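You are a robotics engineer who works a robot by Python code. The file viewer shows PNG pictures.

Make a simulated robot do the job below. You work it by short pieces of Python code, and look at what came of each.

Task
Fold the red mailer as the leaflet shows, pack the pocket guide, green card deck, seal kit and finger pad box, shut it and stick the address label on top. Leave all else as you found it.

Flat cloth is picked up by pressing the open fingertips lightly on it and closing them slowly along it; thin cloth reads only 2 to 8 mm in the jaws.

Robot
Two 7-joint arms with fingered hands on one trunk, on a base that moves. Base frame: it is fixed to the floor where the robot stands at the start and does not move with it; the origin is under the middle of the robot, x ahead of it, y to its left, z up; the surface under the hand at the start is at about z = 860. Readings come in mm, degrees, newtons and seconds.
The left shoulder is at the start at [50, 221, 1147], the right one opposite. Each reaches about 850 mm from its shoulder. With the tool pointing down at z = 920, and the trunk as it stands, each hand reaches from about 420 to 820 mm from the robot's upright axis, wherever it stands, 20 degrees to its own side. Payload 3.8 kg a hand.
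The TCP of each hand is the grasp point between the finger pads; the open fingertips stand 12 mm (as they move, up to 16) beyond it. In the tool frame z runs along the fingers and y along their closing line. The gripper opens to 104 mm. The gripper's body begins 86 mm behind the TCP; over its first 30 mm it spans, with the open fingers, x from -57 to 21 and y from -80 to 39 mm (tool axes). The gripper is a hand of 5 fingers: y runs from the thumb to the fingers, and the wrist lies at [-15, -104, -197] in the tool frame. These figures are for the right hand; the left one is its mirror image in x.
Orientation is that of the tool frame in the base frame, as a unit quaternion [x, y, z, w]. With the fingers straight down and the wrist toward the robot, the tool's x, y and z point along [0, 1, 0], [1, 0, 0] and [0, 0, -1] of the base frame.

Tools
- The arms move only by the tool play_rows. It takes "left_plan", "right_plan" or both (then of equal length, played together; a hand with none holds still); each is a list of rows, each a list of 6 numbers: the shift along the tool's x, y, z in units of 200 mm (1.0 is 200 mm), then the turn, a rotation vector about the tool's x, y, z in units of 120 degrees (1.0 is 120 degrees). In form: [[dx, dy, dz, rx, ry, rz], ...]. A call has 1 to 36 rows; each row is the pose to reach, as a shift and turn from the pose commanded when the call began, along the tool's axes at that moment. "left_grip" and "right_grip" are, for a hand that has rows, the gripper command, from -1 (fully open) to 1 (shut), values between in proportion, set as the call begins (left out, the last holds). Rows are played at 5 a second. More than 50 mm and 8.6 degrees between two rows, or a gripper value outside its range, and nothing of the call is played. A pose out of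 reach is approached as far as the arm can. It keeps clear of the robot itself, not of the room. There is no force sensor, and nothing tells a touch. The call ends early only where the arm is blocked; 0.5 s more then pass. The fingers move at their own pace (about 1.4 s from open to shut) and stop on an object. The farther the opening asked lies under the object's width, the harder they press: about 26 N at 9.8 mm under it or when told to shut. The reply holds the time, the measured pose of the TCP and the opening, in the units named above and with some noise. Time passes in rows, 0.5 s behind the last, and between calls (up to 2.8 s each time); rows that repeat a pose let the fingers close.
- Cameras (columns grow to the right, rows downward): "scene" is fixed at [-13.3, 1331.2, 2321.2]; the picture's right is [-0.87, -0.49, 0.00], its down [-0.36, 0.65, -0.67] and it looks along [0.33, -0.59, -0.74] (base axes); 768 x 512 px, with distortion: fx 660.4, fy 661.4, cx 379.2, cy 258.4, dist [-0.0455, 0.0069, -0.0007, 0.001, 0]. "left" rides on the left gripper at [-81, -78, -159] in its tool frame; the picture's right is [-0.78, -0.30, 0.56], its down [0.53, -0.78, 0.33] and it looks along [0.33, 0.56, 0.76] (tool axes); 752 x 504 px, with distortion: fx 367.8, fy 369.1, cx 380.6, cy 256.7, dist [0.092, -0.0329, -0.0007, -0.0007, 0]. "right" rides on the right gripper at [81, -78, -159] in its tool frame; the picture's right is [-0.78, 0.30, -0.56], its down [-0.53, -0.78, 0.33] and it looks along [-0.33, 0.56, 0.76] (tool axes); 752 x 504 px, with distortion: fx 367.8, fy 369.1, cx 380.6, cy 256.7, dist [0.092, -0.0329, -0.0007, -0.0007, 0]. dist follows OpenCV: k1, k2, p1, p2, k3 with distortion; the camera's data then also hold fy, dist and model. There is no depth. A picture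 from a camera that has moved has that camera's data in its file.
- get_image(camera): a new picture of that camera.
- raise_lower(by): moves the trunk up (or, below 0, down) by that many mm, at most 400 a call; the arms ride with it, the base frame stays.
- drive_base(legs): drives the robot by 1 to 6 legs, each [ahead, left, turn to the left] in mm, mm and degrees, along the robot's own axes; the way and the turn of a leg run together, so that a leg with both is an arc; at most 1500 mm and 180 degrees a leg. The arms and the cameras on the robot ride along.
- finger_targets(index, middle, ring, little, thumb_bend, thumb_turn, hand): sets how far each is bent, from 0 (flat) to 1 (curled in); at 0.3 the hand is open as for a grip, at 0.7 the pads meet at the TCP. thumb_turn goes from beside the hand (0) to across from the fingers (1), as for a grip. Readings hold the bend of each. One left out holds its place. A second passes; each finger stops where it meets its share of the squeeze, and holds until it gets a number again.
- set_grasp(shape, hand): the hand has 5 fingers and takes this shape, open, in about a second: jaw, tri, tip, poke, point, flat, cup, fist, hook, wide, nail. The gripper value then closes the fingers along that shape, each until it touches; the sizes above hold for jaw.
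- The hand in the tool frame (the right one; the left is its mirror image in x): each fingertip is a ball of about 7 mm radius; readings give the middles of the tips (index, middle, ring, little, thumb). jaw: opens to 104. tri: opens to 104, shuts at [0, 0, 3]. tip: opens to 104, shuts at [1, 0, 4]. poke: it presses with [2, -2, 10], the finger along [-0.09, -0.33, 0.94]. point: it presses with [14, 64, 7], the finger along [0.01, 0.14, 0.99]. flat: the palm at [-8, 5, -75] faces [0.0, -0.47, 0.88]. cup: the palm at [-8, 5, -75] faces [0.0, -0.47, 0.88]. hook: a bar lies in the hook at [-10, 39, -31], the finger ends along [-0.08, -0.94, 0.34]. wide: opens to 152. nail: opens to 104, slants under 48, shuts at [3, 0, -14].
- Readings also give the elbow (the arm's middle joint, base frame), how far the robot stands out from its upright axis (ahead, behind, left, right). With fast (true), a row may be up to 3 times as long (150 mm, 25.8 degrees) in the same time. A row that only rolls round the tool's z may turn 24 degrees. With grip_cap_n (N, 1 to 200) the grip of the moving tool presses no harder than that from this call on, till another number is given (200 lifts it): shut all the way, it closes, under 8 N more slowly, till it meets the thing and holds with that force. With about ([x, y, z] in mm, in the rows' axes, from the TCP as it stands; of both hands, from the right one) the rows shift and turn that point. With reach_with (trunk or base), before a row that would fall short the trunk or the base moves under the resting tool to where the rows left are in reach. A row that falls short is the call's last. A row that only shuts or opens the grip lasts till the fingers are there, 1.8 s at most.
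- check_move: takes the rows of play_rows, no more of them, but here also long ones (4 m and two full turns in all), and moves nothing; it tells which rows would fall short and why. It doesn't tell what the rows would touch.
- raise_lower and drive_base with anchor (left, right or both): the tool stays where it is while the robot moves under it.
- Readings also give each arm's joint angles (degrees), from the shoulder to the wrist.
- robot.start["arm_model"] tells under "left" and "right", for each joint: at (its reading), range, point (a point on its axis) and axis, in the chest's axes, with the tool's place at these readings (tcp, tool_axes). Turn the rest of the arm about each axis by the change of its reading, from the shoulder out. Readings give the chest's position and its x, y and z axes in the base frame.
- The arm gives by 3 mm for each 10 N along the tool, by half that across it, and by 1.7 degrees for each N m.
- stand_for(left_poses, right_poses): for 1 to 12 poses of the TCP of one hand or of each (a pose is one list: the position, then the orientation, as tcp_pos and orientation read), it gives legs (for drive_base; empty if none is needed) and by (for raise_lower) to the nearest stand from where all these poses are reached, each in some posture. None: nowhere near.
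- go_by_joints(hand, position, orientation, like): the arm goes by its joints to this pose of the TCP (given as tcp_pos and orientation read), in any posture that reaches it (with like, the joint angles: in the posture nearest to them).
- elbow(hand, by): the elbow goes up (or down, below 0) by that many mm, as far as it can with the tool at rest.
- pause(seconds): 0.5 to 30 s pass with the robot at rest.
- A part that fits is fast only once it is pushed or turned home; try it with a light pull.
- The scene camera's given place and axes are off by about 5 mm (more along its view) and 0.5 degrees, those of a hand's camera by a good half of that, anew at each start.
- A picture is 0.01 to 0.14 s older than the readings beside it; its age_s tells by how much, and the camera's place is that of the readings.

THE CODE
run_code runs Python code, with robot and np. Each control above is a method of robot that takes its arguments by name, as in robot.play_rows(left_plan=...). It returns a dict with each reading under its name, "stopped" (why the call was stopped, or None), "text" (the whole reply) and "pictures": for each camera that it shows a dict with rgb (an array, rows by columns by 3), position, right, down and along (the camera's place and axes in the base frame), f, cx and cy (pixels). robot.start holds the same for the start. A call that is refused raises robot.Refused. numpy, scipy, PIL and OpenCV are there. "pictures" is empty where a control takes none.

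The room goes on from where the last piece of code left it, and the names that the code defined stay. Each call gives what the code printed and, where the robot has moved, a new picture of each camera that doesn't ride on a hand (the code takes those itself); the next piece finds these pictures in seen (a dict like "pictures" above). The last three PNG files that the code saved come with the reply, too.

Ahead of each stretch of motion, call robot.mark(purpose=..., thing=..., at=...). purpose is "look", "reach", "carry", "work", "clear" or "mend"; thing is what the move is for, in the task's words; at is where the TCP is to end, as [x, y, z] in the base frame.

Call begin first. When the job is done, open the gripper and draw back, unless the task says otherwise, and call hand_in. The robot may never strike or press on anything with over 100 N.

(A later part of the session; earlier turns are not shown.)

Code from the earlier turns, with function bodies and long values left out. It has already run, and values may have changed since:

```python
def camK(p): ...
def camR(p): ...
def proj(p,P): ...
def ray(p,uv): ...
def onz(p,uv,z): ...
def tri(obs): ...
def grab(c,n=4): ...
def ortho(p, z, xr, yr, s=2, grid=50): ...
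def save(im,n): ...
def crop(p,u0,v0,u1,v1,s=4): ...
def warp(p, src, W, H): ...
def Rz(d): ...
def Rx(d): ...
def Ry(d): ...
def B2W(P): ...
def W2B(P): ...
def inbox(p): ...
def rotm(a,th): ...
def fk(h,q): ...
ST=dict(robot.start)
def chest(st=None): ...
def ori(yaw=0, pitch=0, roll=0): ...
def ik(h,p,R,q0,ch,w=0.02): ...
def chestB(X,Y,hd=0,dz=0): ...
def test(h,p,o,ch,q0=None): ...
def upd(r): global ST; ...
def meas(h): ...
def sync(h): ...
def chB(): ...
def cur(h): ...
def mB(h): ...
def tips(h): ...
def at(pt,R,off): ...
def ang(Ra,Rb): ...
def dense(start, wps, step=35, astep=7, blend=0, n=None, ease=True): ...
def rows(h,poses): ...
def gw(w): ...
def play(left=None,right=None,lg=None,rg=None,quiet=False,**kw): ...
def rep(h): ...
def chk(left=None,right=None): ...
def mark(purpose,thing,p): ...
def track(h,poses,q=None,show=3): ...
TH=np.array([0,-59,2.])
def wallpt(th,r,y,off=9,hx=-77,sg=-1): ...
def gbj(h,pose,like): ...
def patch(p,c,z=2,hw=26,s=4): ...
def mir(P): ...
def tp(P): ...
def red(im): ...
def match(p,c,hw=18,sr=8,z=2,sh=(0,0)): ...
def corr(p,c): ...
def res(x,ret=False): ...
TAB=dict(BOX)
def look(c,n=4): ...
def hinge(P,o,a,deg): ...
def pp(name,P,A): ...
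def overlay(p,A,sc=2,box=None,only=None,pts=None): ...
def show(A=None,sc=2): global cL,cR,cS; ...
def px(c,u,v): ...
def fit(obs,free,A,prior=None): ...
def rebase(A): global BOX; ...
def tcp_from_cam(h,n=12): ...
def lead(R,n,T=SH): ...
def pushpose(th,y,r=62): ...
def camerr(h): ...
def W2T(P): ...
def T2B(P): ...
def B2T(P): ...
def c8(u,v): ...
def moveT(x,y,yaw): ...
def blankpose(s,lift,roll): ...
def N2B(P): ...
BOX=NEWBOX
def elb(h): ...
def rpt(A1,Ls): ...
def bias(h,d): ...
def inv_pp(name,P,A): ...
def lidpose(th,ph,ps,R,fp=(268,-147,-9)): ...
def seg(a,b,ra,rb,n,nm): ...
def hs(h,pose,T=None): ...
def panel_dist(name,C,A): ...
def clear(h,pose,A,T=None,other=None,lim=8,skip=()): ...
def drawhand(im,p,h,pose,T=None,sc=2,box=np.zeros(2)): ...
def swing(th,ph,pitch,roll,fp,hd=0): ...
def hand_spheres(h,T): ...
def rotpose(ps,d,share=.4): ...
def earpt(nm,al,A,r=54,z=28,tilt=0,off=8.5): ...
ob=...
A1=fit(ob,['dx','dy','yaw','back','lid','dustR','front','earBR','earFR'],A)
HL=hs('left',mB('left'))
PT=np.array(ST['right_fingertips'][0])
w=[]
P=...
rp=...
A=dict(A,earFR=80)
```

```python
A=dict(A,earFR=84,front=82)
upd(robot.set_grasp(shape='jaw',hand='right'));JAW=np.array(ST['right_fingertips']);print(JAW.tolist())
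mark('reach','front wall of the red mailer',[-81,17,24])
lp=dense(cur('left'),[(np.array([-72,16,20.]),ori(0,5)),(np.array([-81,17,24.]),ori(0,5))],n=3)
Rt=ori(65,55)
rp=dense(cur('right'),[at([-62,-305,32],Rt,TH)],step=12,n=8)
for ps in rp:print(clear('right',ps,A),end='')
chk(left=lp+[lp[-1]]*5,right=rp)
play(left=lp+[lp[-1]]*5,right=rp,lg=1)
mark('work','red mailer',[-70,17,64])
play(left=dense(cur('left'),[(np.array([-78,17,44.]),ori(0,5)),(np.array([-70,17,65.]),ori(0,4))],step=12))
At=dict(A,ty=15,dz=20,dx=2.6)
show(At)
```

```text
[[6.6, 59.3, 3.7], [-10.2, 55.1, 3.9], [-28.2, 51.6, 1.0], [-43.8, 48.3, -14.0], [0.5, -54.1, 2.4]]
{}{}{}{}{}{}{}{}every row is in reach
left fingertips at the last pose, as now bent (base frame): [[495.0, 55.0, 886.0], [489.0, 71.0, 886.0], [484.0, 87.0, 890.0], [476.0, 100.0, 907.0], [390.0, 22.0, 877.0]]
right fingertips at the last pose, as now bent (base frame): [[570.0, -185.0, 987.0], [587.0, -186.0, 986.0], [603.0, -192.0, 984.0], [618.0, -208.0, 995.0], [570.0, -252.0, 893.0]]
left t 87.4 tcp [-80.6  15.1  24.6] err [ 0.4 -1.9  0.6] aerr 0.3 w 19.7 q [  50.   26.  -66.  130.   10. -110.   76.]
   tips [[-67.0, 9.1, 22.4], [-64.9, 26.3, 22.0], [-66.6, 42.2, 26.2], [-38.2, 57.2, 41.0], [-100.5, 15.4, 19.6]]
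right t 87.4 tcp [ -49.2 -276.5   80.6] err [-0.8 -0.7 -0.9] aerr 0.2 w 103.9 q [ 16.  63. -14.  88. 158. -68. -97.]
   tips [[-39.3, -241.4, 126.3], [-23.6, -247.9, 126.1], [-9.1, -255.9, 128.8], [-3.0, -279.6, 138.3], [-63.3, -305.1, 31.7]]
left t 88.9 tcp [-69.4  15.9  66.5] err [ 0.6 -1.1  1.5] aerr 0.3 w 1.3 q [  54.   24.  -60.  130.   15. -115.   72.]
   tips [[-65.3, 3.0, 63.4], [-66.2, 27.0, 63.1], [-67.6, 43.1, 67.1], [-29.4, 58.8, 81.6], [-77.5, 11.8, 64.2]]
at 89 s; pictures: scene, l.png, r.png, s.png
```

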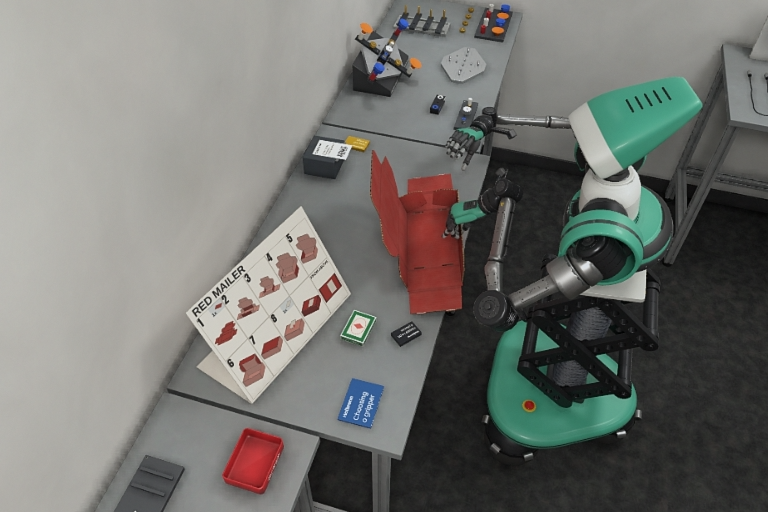

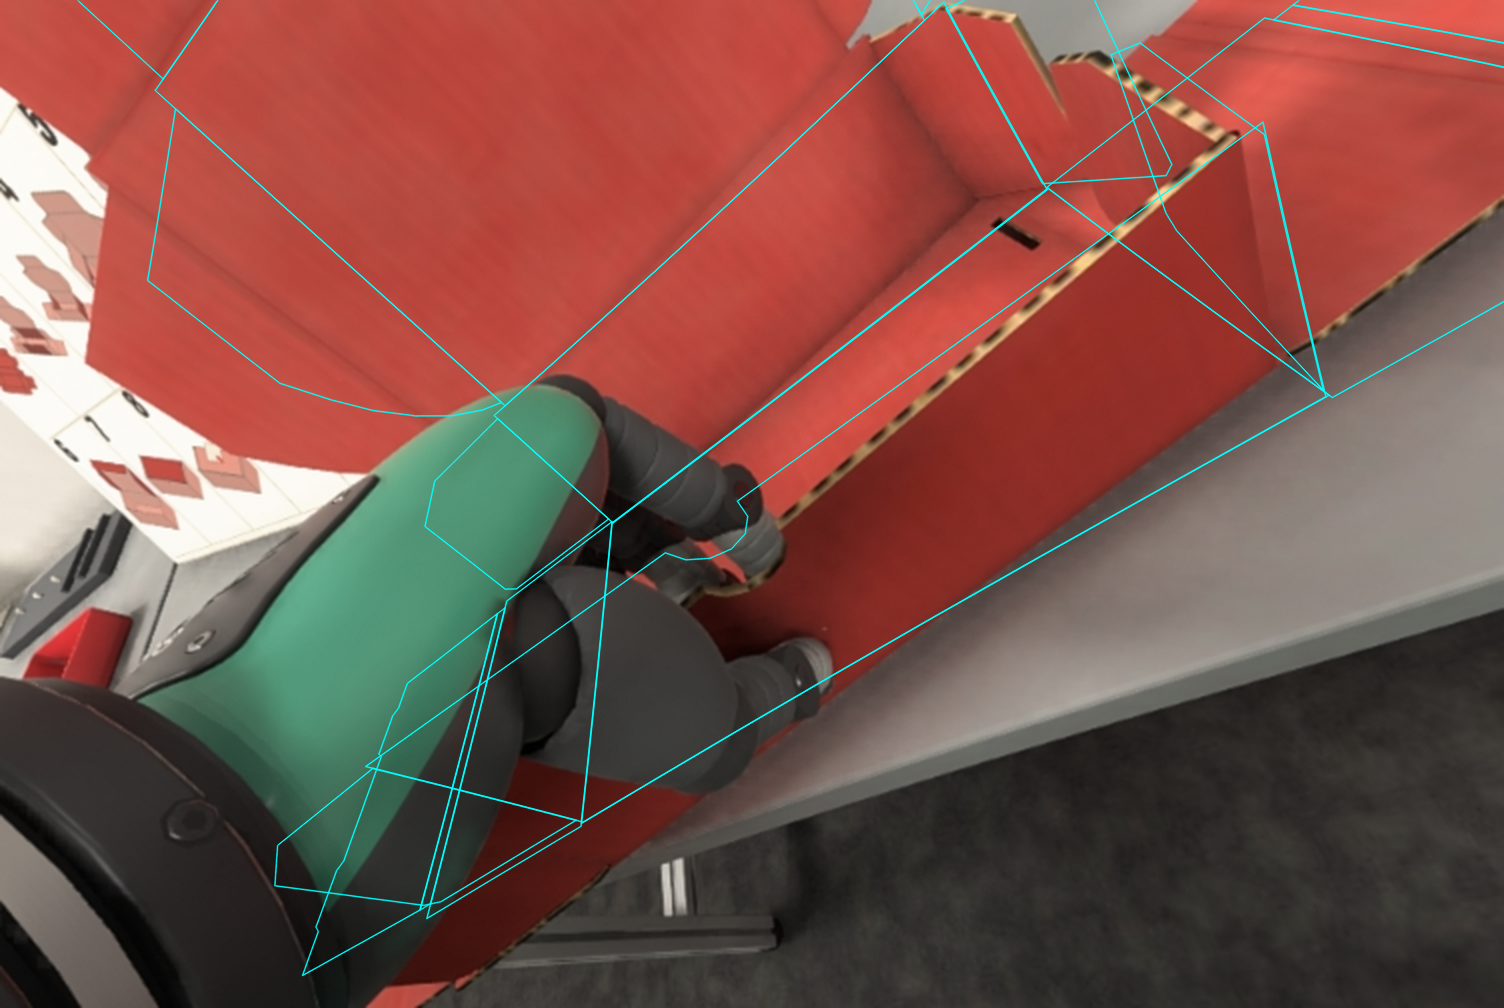

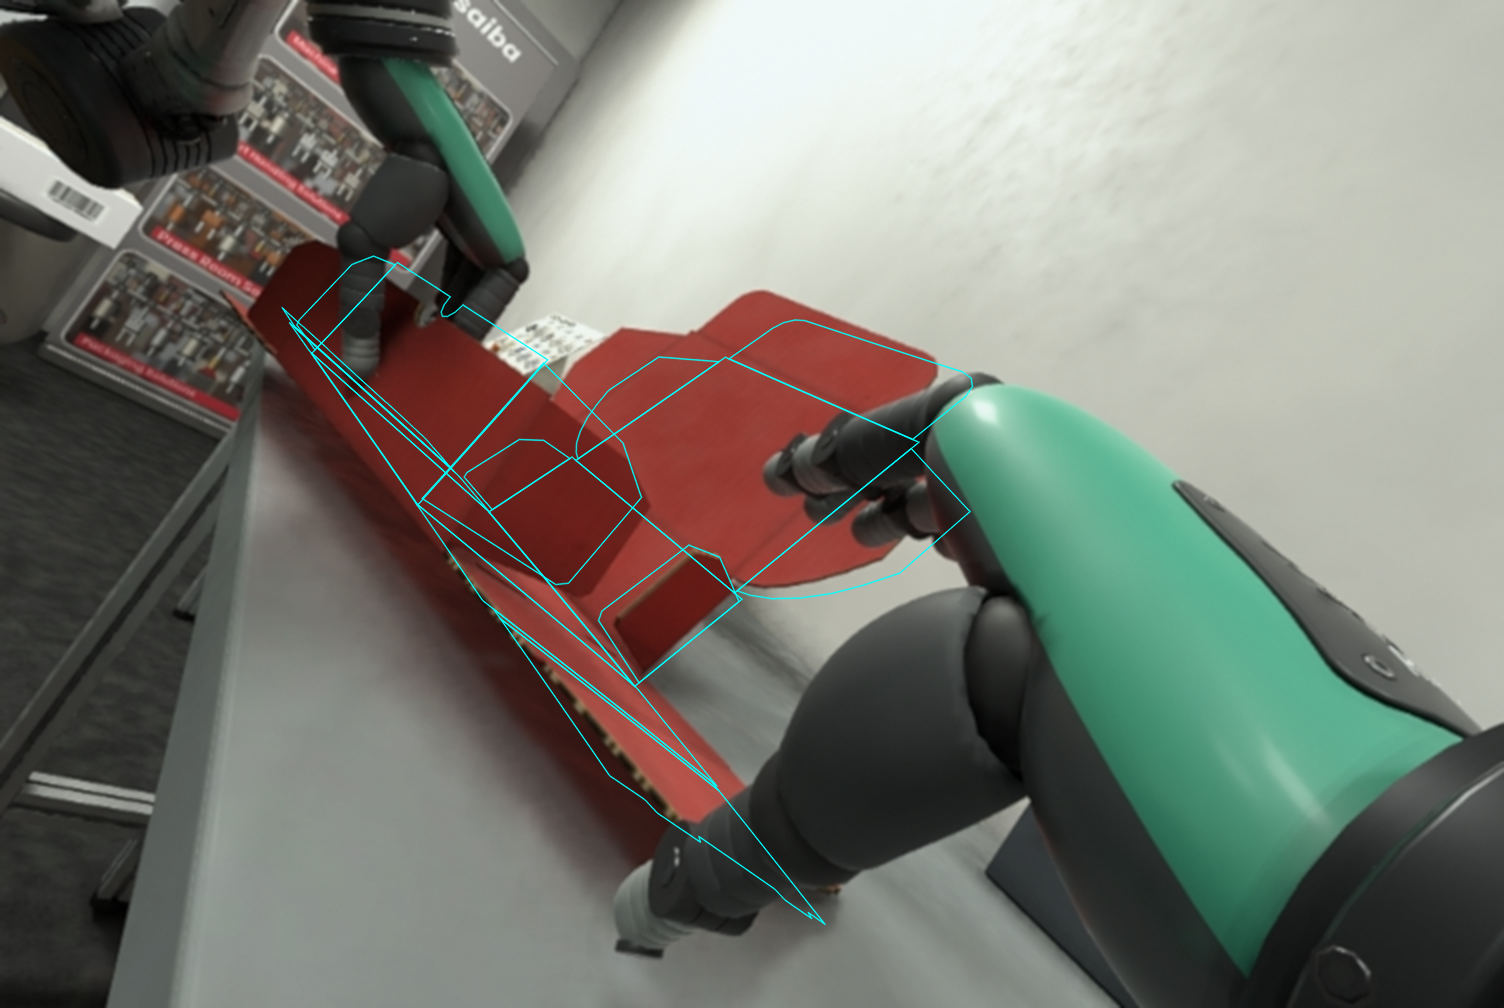

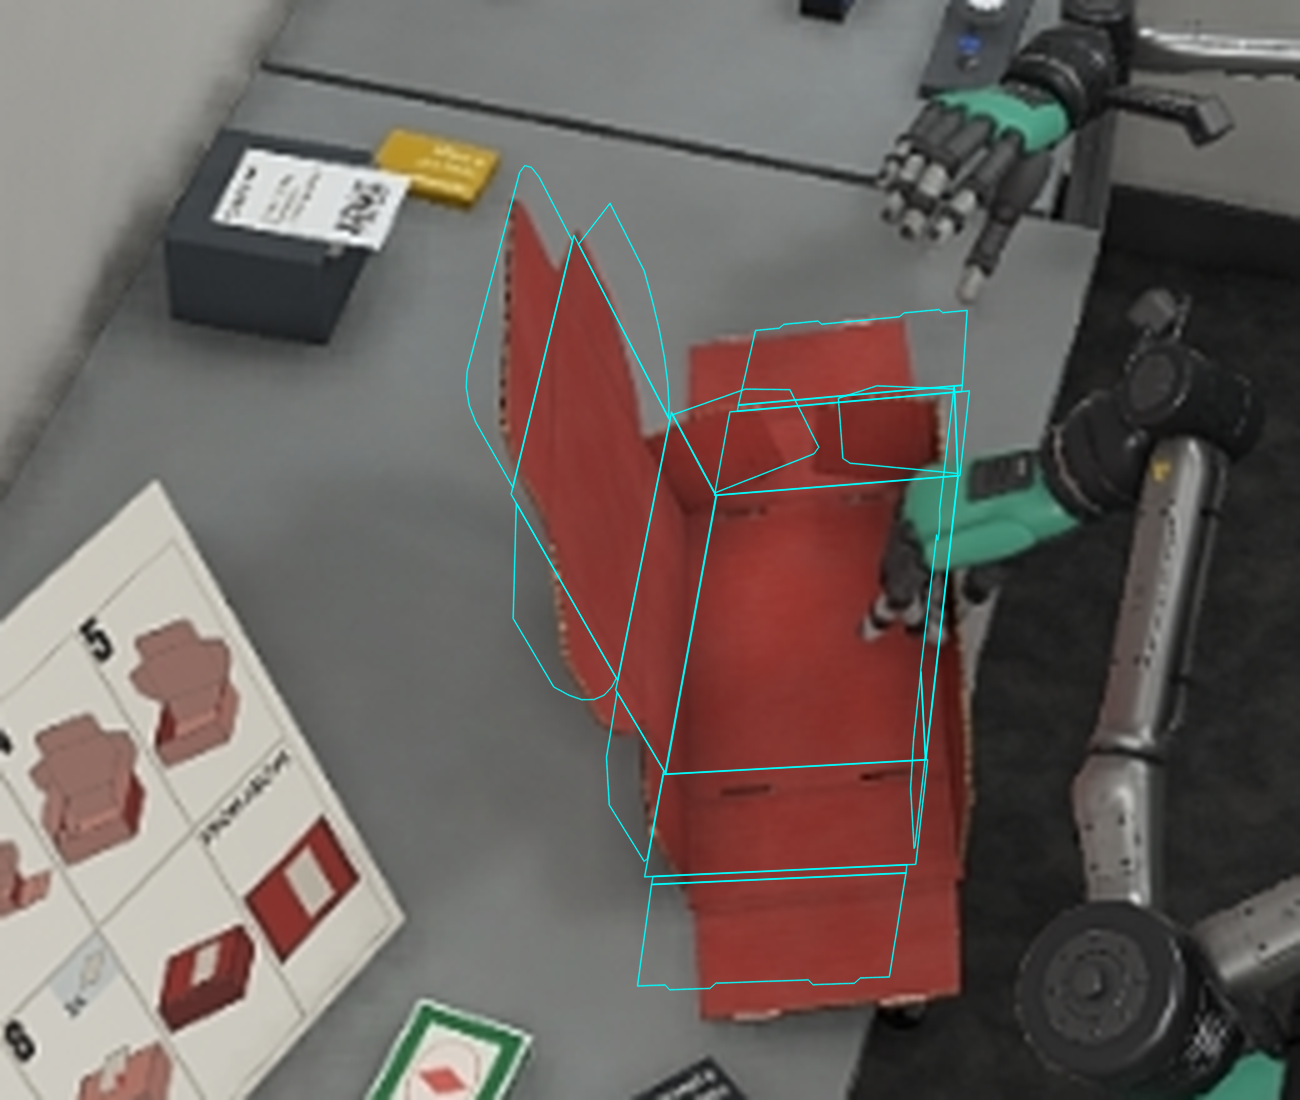

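```python
ob=[('l','base',(40.5,-115),(1015,234)),('l','front',(-152,-118),(1232,132)),('l','front',(-77.5,-118),(1288,357)),('l','back',(151.5,-118),(868,38)),('l','dustL',(273,176.5),(86,361)),('l','lid',(303,110.5),(88,167)),('l','earBR',(134,-190.5),(1015,17)),('s','innerR',(71,-276.5),(690,347)),('s','innerR',(-71,-276.5),(903,319)),('s','innerL',(71,276.5),(701,1020)),('s','innerL',(-71,276.5),(959,993)),('s','base',(40.5,115),(746,791)),('r','dustL',(273,176.5),(622,328)),('r','earFR',(-134,-190.5),(650,505)),('r','innerR',(-71,-276.5),(676,822))]
A1=fit(ob,['dx','dy','dz','yaw','tx','ty','back','lid','front','earFR','earBR'],dict(At,yaw=8))
rpt(A1,[('innerR',(-71,-276)),('innerR',(-45,-276)),('innerR',(0,-276)),('base',(77,0)),('base',(-77,0)),('base',(-77,118))])
print(B2T(pp('base',(-77,118),A1)),B2T(pp('innerL',(71,276),A1)),B2T(pp('innerL',(-71,276),A1)),BOX['a']-TAB['a'])
```

```text
{'dx': 3.2, 'dy': 8.4, 'dz': 16.0, 'yaw': 7.8, 'tx': 0.2, 'ty': 11.4, 'back': 78.5, 'lid': 0.2, 'front': 80.8, 'earFR': 82.5, 'earBR': 75.0} res [ 2.3  0.6  0.5 -0.3 -3.2  5.7  0.  -0.3 -0.8  0.1  0.4  0.4 -0.  -0.   0.7 -0.5  0.9 -0.7 -0.4 -1.1 -0.3 -0.9  0.6 -0.9  0.9  0.2 -0.6  0.8  5.9 -0. ]
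innerR (-71, -276) [ -28.  -274.5   30.3]
innerR (-45, -276) [  -2.7 -271.    25.2]
innerR (0, -276) [  41.  -265.    16.3]
base (77, 0) [78.1 18.7  1.8]
base (-77, 0) [-71.4  -1.9  32.2]
base (-77, 118) [-87.5 115.   32.5]
[-140.4   121.14   32.53] [-42.76 312.21   3.76] [-176.9   274.99   31.77] 7.648076361092395
at 89 s; pictures: none, as the robot has not moved
```

```python
A=rebase(dict(A1,dx=1.3,dy=8.2))
At=dict(A,dx=1.5,tx=0);A=dict(A,tx=0,ty=0,dz=0,back=80.5,lid=0.5)
TH=np.array([0,-59,2.]);Rt=ori(56,55)
print(tips('right')[4],cur('left')[0])
w=[at([-84,-300,14],Rt,TH),at([-74,-290,11.5],Rt,TH),at([-53,-264,11.5],Rt,TH),at([-51,-262,22],Rt,TH)]
rp=dense(cur('right'),w,step=10,blend=.4)
for ps in rp:print(clear('right',ps,At,lim=4),end='')
pL,RL=cur('left')
lp=[(pL,RL)]*len(rp)
l2=dense((pL,RL),[(pL+[-7,0,-22],RL),(pL+[-9,0,-42],RL),(pL+[-9,0,-55],RL)],step=9,blend=.5)
print(l2[-1][0],ST['left_fingertips'])
mark('reach','right side wall of the red mailer',w[-1][0])
play(right=rp)
mark('work','red mailer',l2[-1][0])
play(left=l2)
print(ST['left_fingertips'],camerr('left'))
A=dict(A,sideR=8,stripR=4,innerR=4)
show(A)
```

```text
BOX {'o': array([521.52,  63.7 , 860.  ]), 'a': np.float64(28.378942253113674)}
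[-106.58 -301.56   31.75] [-69.44  18.43  65.  ]
{}{}{}{}{}{'thumbM>innerR-': 3, 'thumbT>innerR-': 4, 'thumbT>table': 4}{'thumbM>innerR+': -1, 'thumbM>innerR-': -6, 'thumbT>innerR-': -1, 'thumbT>table': 4}{'thumbM>innerR+': -6, 'thumbM>innerR-': -11, 'thumbT>innerR-': -3, 'thumbT>table': 4}{'thumbM>innerR+': -7, 'thumbT>innerR-': -9}{'thumbM>innerR+': -2, 'thumbT>innerR+': -6, 'thumbT>innerR-': -5}[-78.44  18.43  10.  ] [[-12.9, 3.9, 3.4], [11.1, 2.9, 3.6], [27.2, 1.7, -0.5], [43.1, 40.8, -12.2], [-4.1, -8.2, 1.7]]
right t 91.3 tcp [ -35.1 -236.2   71.1] err [-2.1 -0.9 -0.4] aerr 0.3 w 103.9 q [ 24.  48. -14.  86. 141. -66. -88.]
   tips [[-20.0, -203.4, 117.1], [-5.4, -212.3, 116.8], [7.6, -222.5, 119.4], [10.0, -246.8, 128.8], [-53.2, -262.9, 20.9]]
left t 93.3 tcp [-80.2  18.1  28. ] err [-1.7 -0.4 18. ] aerr 1.9 w 4.9 q [  50.   26.  -65.  130.   10. -110.   76.]
   tips [[-77.6, 8.7, 27.6], [-77.2, 29.2, 27.3], [-76.3, 43.9, 27.6], [-36.7, 56.1, 42.4], [-89.2, 16.0, 24.9]]
[[-8.9, 3.7, 0.9], [11.4, 1.4, 0.6], [26.1, 0.4, 0.0], [43.3, 39.3, -11.4], [-3.2, -8.9, 2.3]] [-4.3  3.  19.1]
at 93 s; pictures: scene, l.png, r.png, s.png
```

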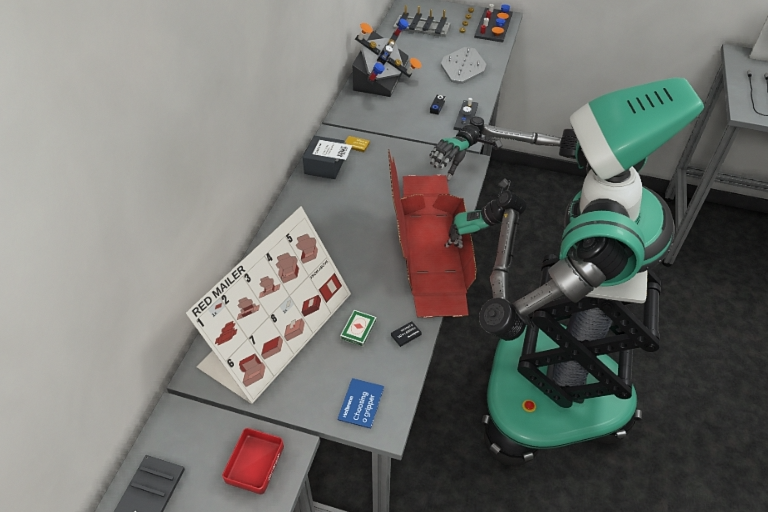

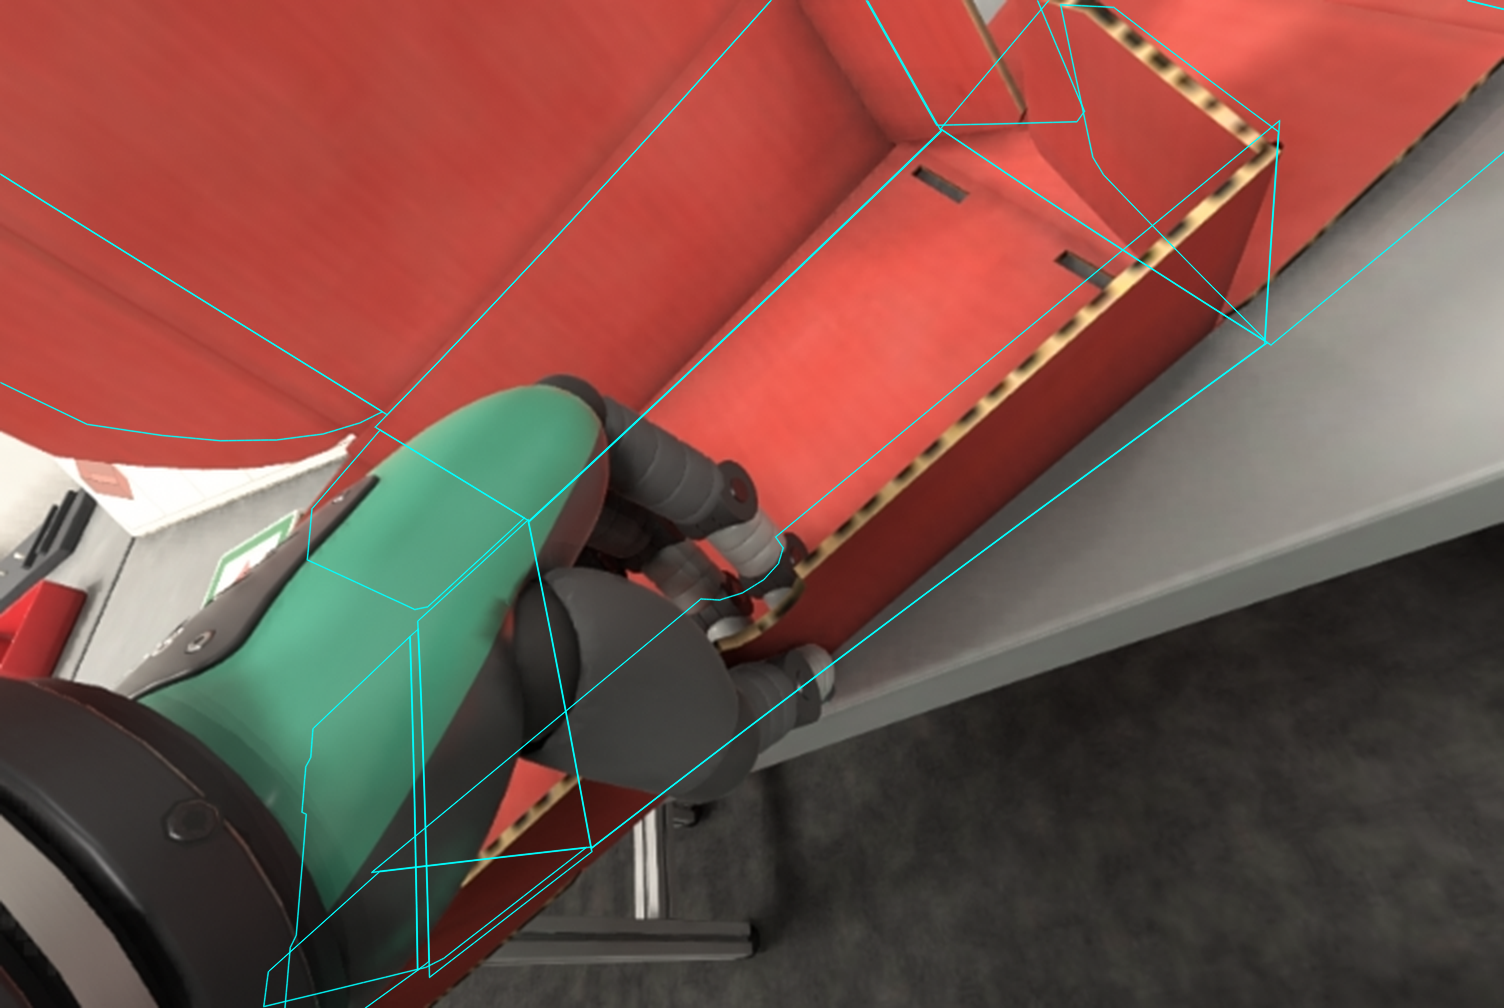

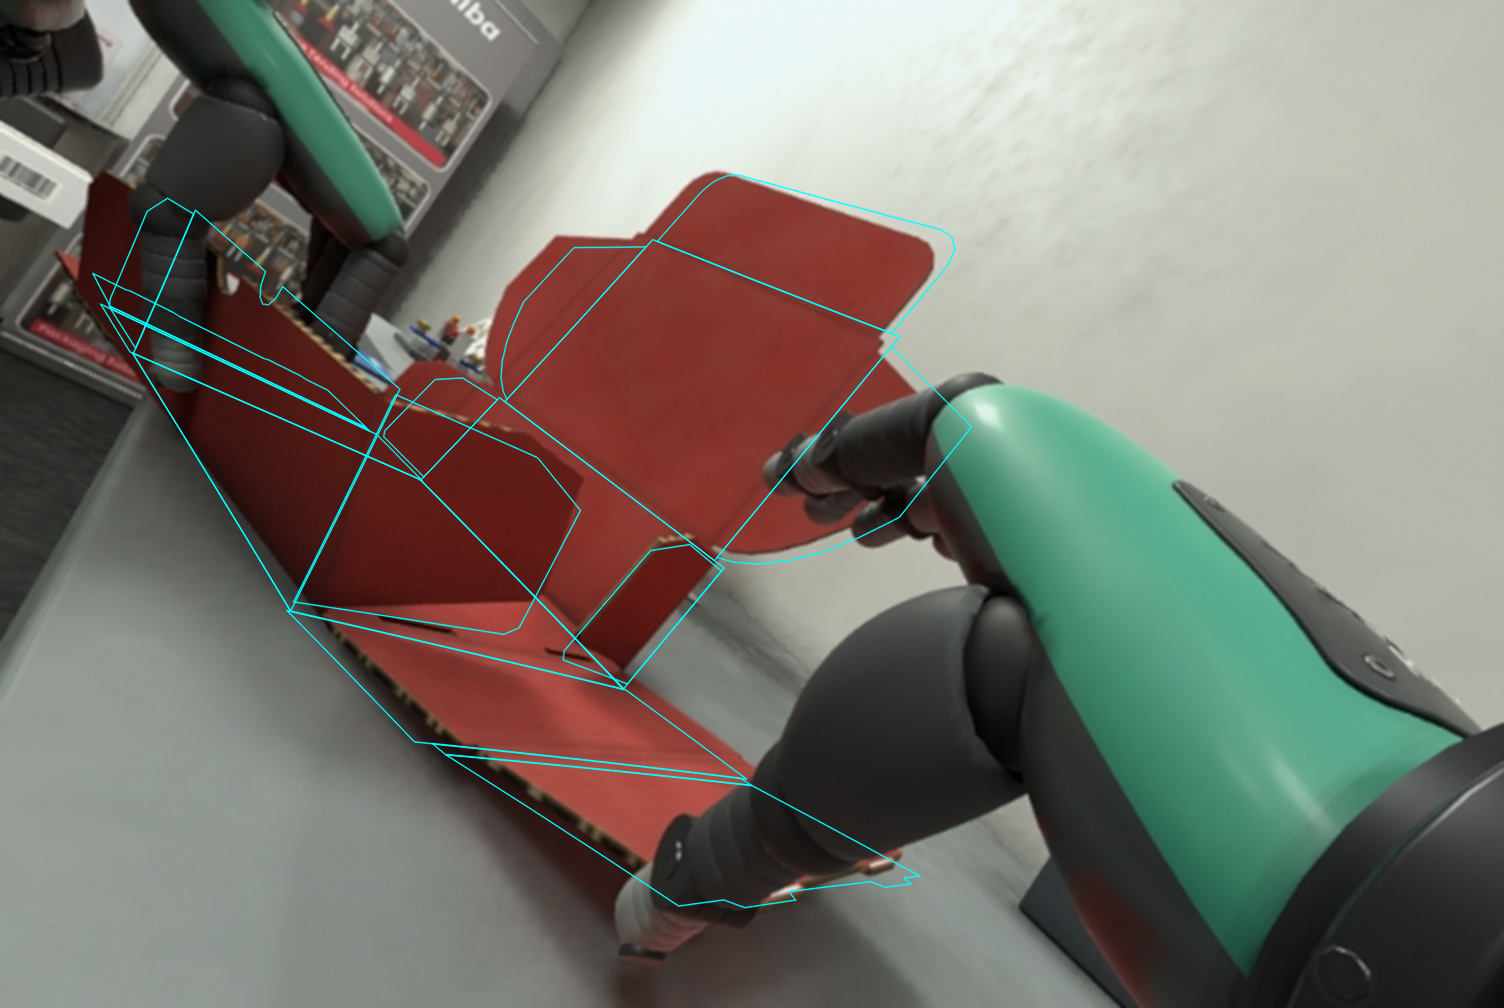

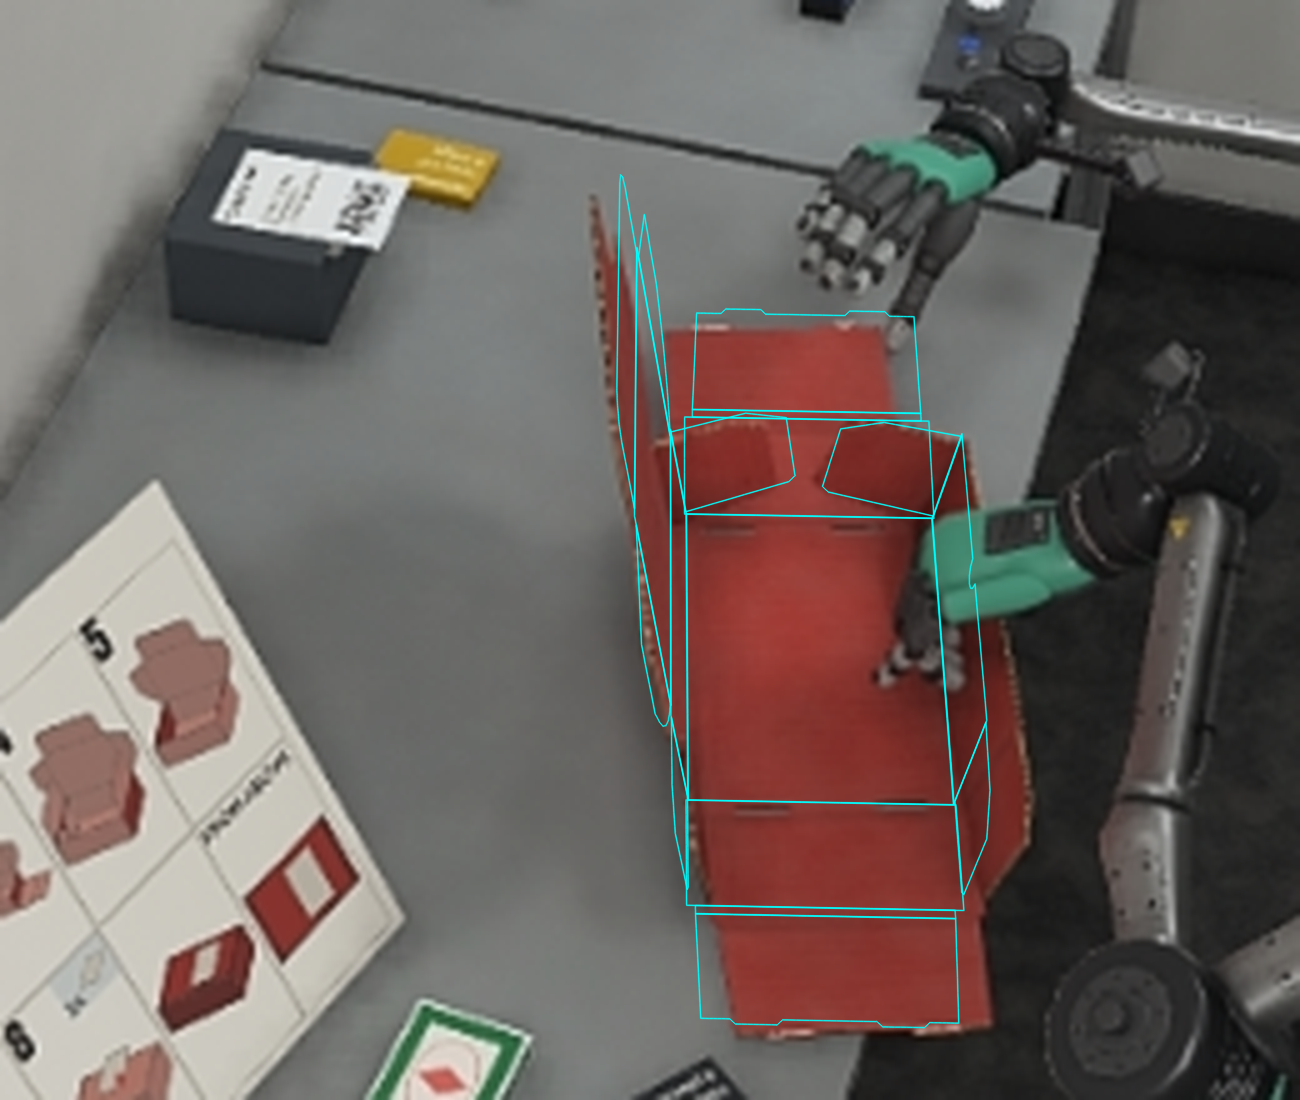

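```python
ob=[('l','base',(40.5,-115),(940,185)),('l','front',(-152,-118),(1275,148)),('l','front',(-77.5,-118),(1220,318)),('l','back',(77.5,-118),(897,144)),('s','innerR',(-71,-276.5),(882,326)),('s','innerL',(71,276.5),(738,1038)),('s','innerL',(-71,276.5),(991,1024)),('s','base',(40.5,115),(762,811)),('r','dustL',(273,176.5),(556,236)),('r','earFR',(-134,-190.5),(582,478)),('r','innerR',(71,-276.5),(900,855)),('r','base',(-40.5,-115),(417,625)),('s','earFL',(-134,190.5),(1028,846))]
A1=fit(ob,['dx','dy','yaw','back','front','earFR','sideR','innerR'],dict(A,yaw=3))
pL,RL=cur('left')
mark('mend','red mailer',pL+[0,0,15])
play(left=dense((pL,RL),[(pL+[1,0,15],RL)],n=2))
print(camerr('left'))
A=rebase(A1)
show(A)
```

```text
{'dx': 2.7, 'dy': 8.5, 'yaw': 4.1, 'back': 79.5, 'front': 70.8, 'earFR': 83.6, 'sideR': 2.9, 'innerR': 11.2} res [ 1.5  1.   0.9 -1.4 -2.3  5.8  0.1  3.2 -0.6 -0.1 -1.2 -0.1 -0.4  0.7 -0.3 -0.  -0.4  0.3 -0.   0.  -0.  -0.   1.   1.8 -1.2 -0.5]
left t 94.1 tcp [-79.1  17.3  30.7] err [-1.7 -1.2  5.7] aerr 0.6 w 3.7 q [  50.   26.  -64.  130.   11. -111.   75.]
   tips [[-75.3, 6.3, 29.0], [-74.8, 27.4, 29.2], [-75.2, 43.1, 30.6], [-35.3, 55.0, 44.9], [-88.2, 15.3, 27.7]]
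[-3.5  0.8  6.4]
BOX {'o': array([519.83,  72.5 , 860.  ]), 'a': np.float64(32.46686869523118)}
at 94 s; pictures: scene, l.png, r.png, s.png
```

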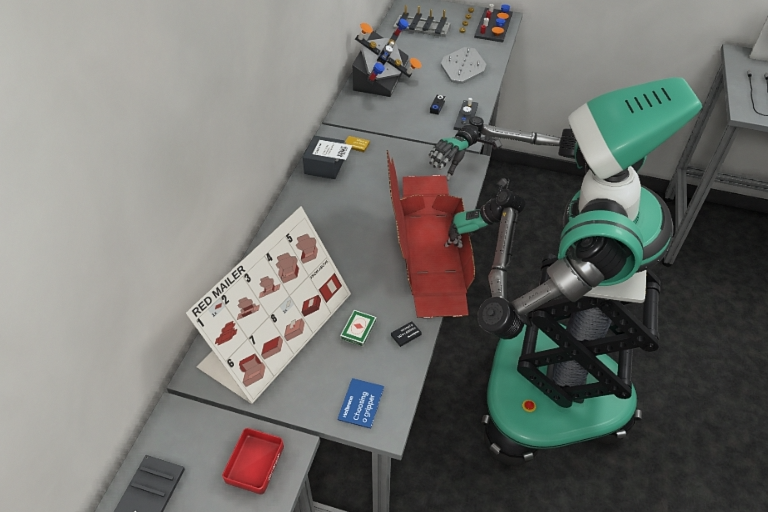

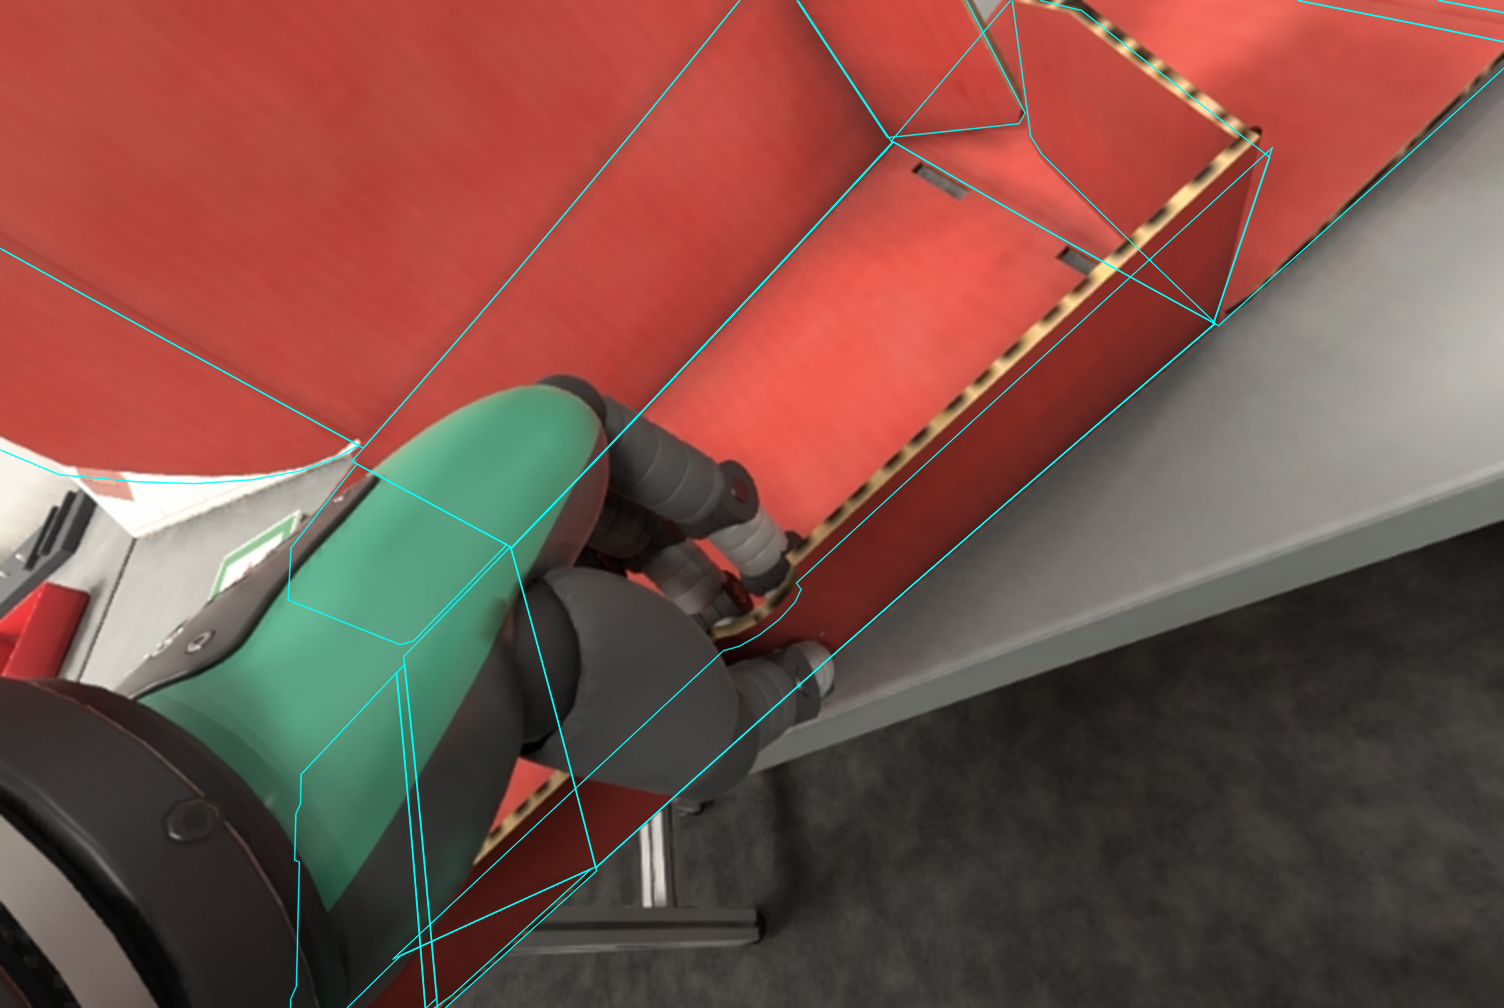

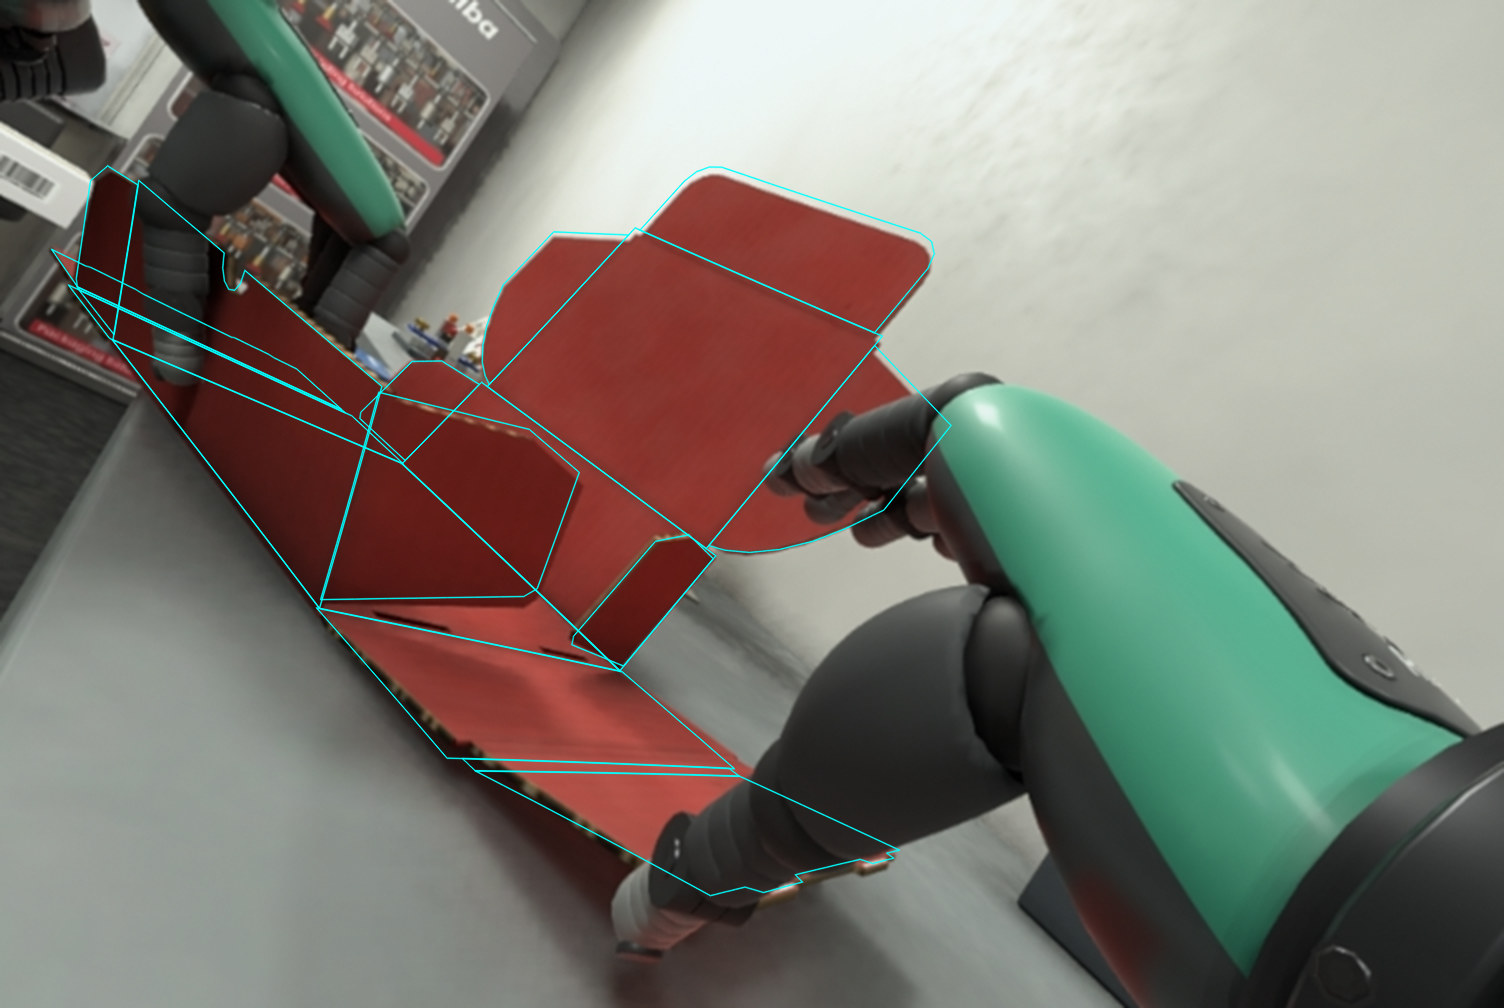

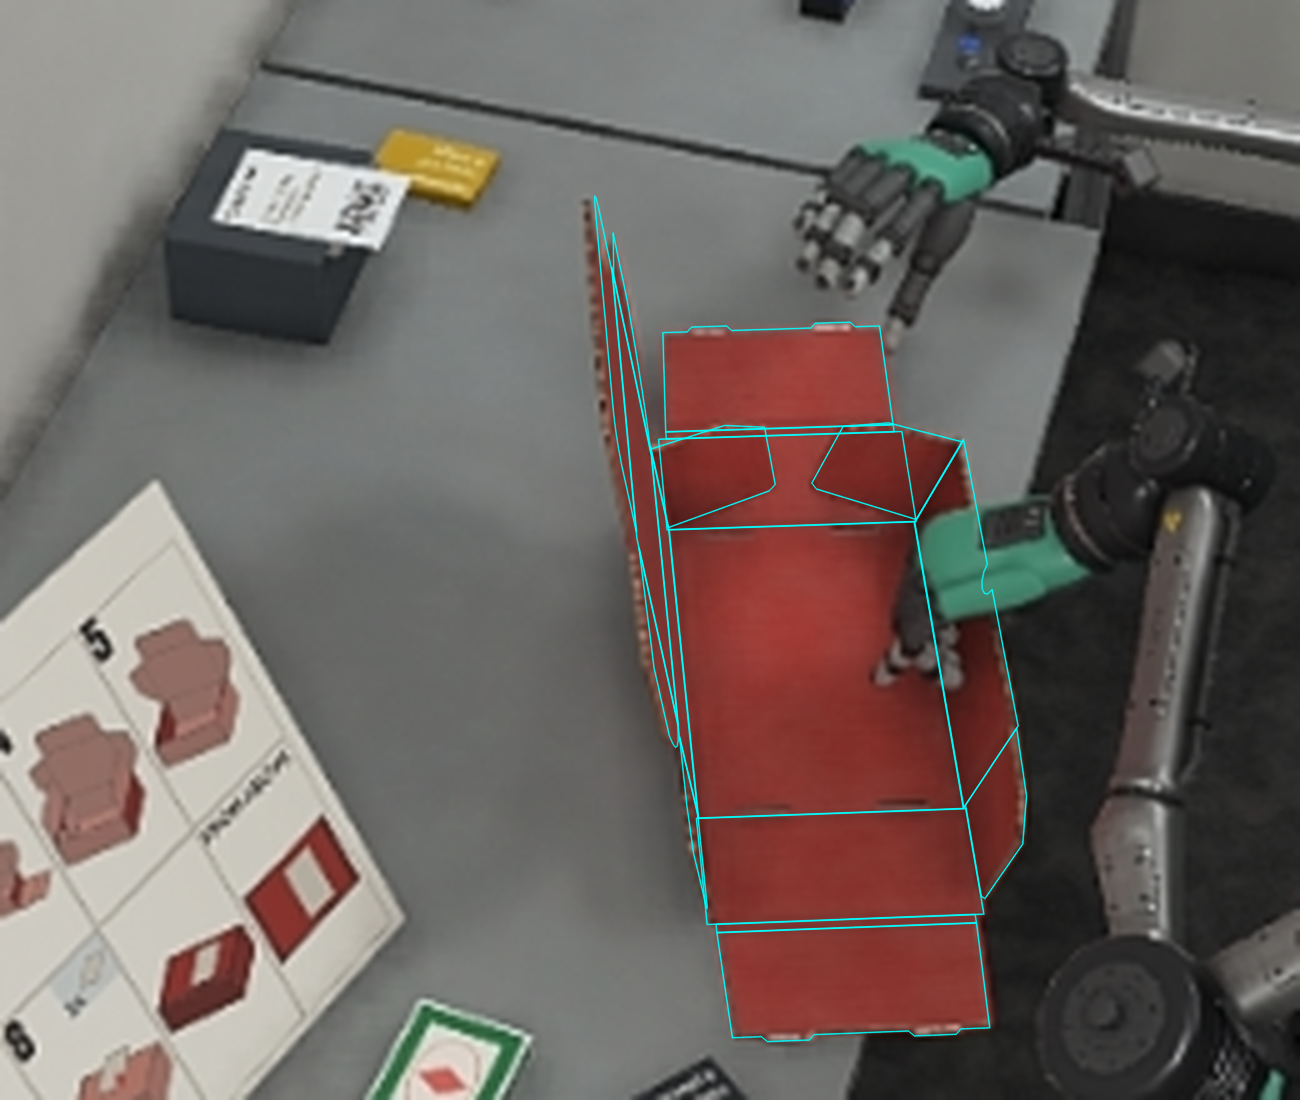

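```python
print(tips('right')[4],cur('left')[0],B2T([0,0,0]))
Rt=cur('right')[1];t0=cur('right')[0]+Rt@TH
w=[at(t0+[8,1,-2],Rt,TH),at([-46,-263,19],Rt,TH)]
mark('mend','right side wall of the red mailer',w[-1][0])
play(right=dense(cur('right'),w,step=7))
pL,RL=cur('left');Rl3=ori(-10,5)
lp=[(pL+[0,0,5],RL)]*3+dense((pL+[0,0,5],RL),[(np.array([-66,12,24.]),Rl3)],n=3)+dense((np.array([-66,12,24.]),Rl3),[(np.array([-61,12,1.5]),Rl3)],n=6)
mark('work','base of the red mailer',lp[-1][0])
play(left=lp,lg=gw(96));print(camerr('left'))
A=dict(A,front=84,sideR=6,stripR=3,innerR=3)
show(A)
```

```text
[ -75.91 -266.08   22.34] [-79.22  15.58  25.  ] [-37.86  36.07   0.  ]
right t 95.7 tcp [ -28.1 -236.8   68.8] err [-2.   0.9  0.3] aerr 0.4 w 99.9 q [ 30.  45. -17.  80. 138. -66. -88.]
   tips [[-10.7, -205.0, 114.7], [3.2, -214.9, 114.4], [15.5, -225.9, 117.1], [16.2, -250.4, 126.5], [-50.3, -266.6, 17.0]]
left t 98.4 tcp [-62.8  10.3   7. ] err [-1.8 -1.7  5.5] aerr 1.1 w 92.6 q [  50.   26.  -66.  126.    7. -107.   76.]
   tips [[-9.6, -5.3, 8.7], [-7.0, 12.6, 10.4], [-4.3, 27.6, 12.3], [-1.6, 43.3, 32.1], [-117.8, 20.2, -1.3]]
[-4.6 -0.3  6.4]
at 98 s; pictures: scene, l.png, r.png, s.png
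```

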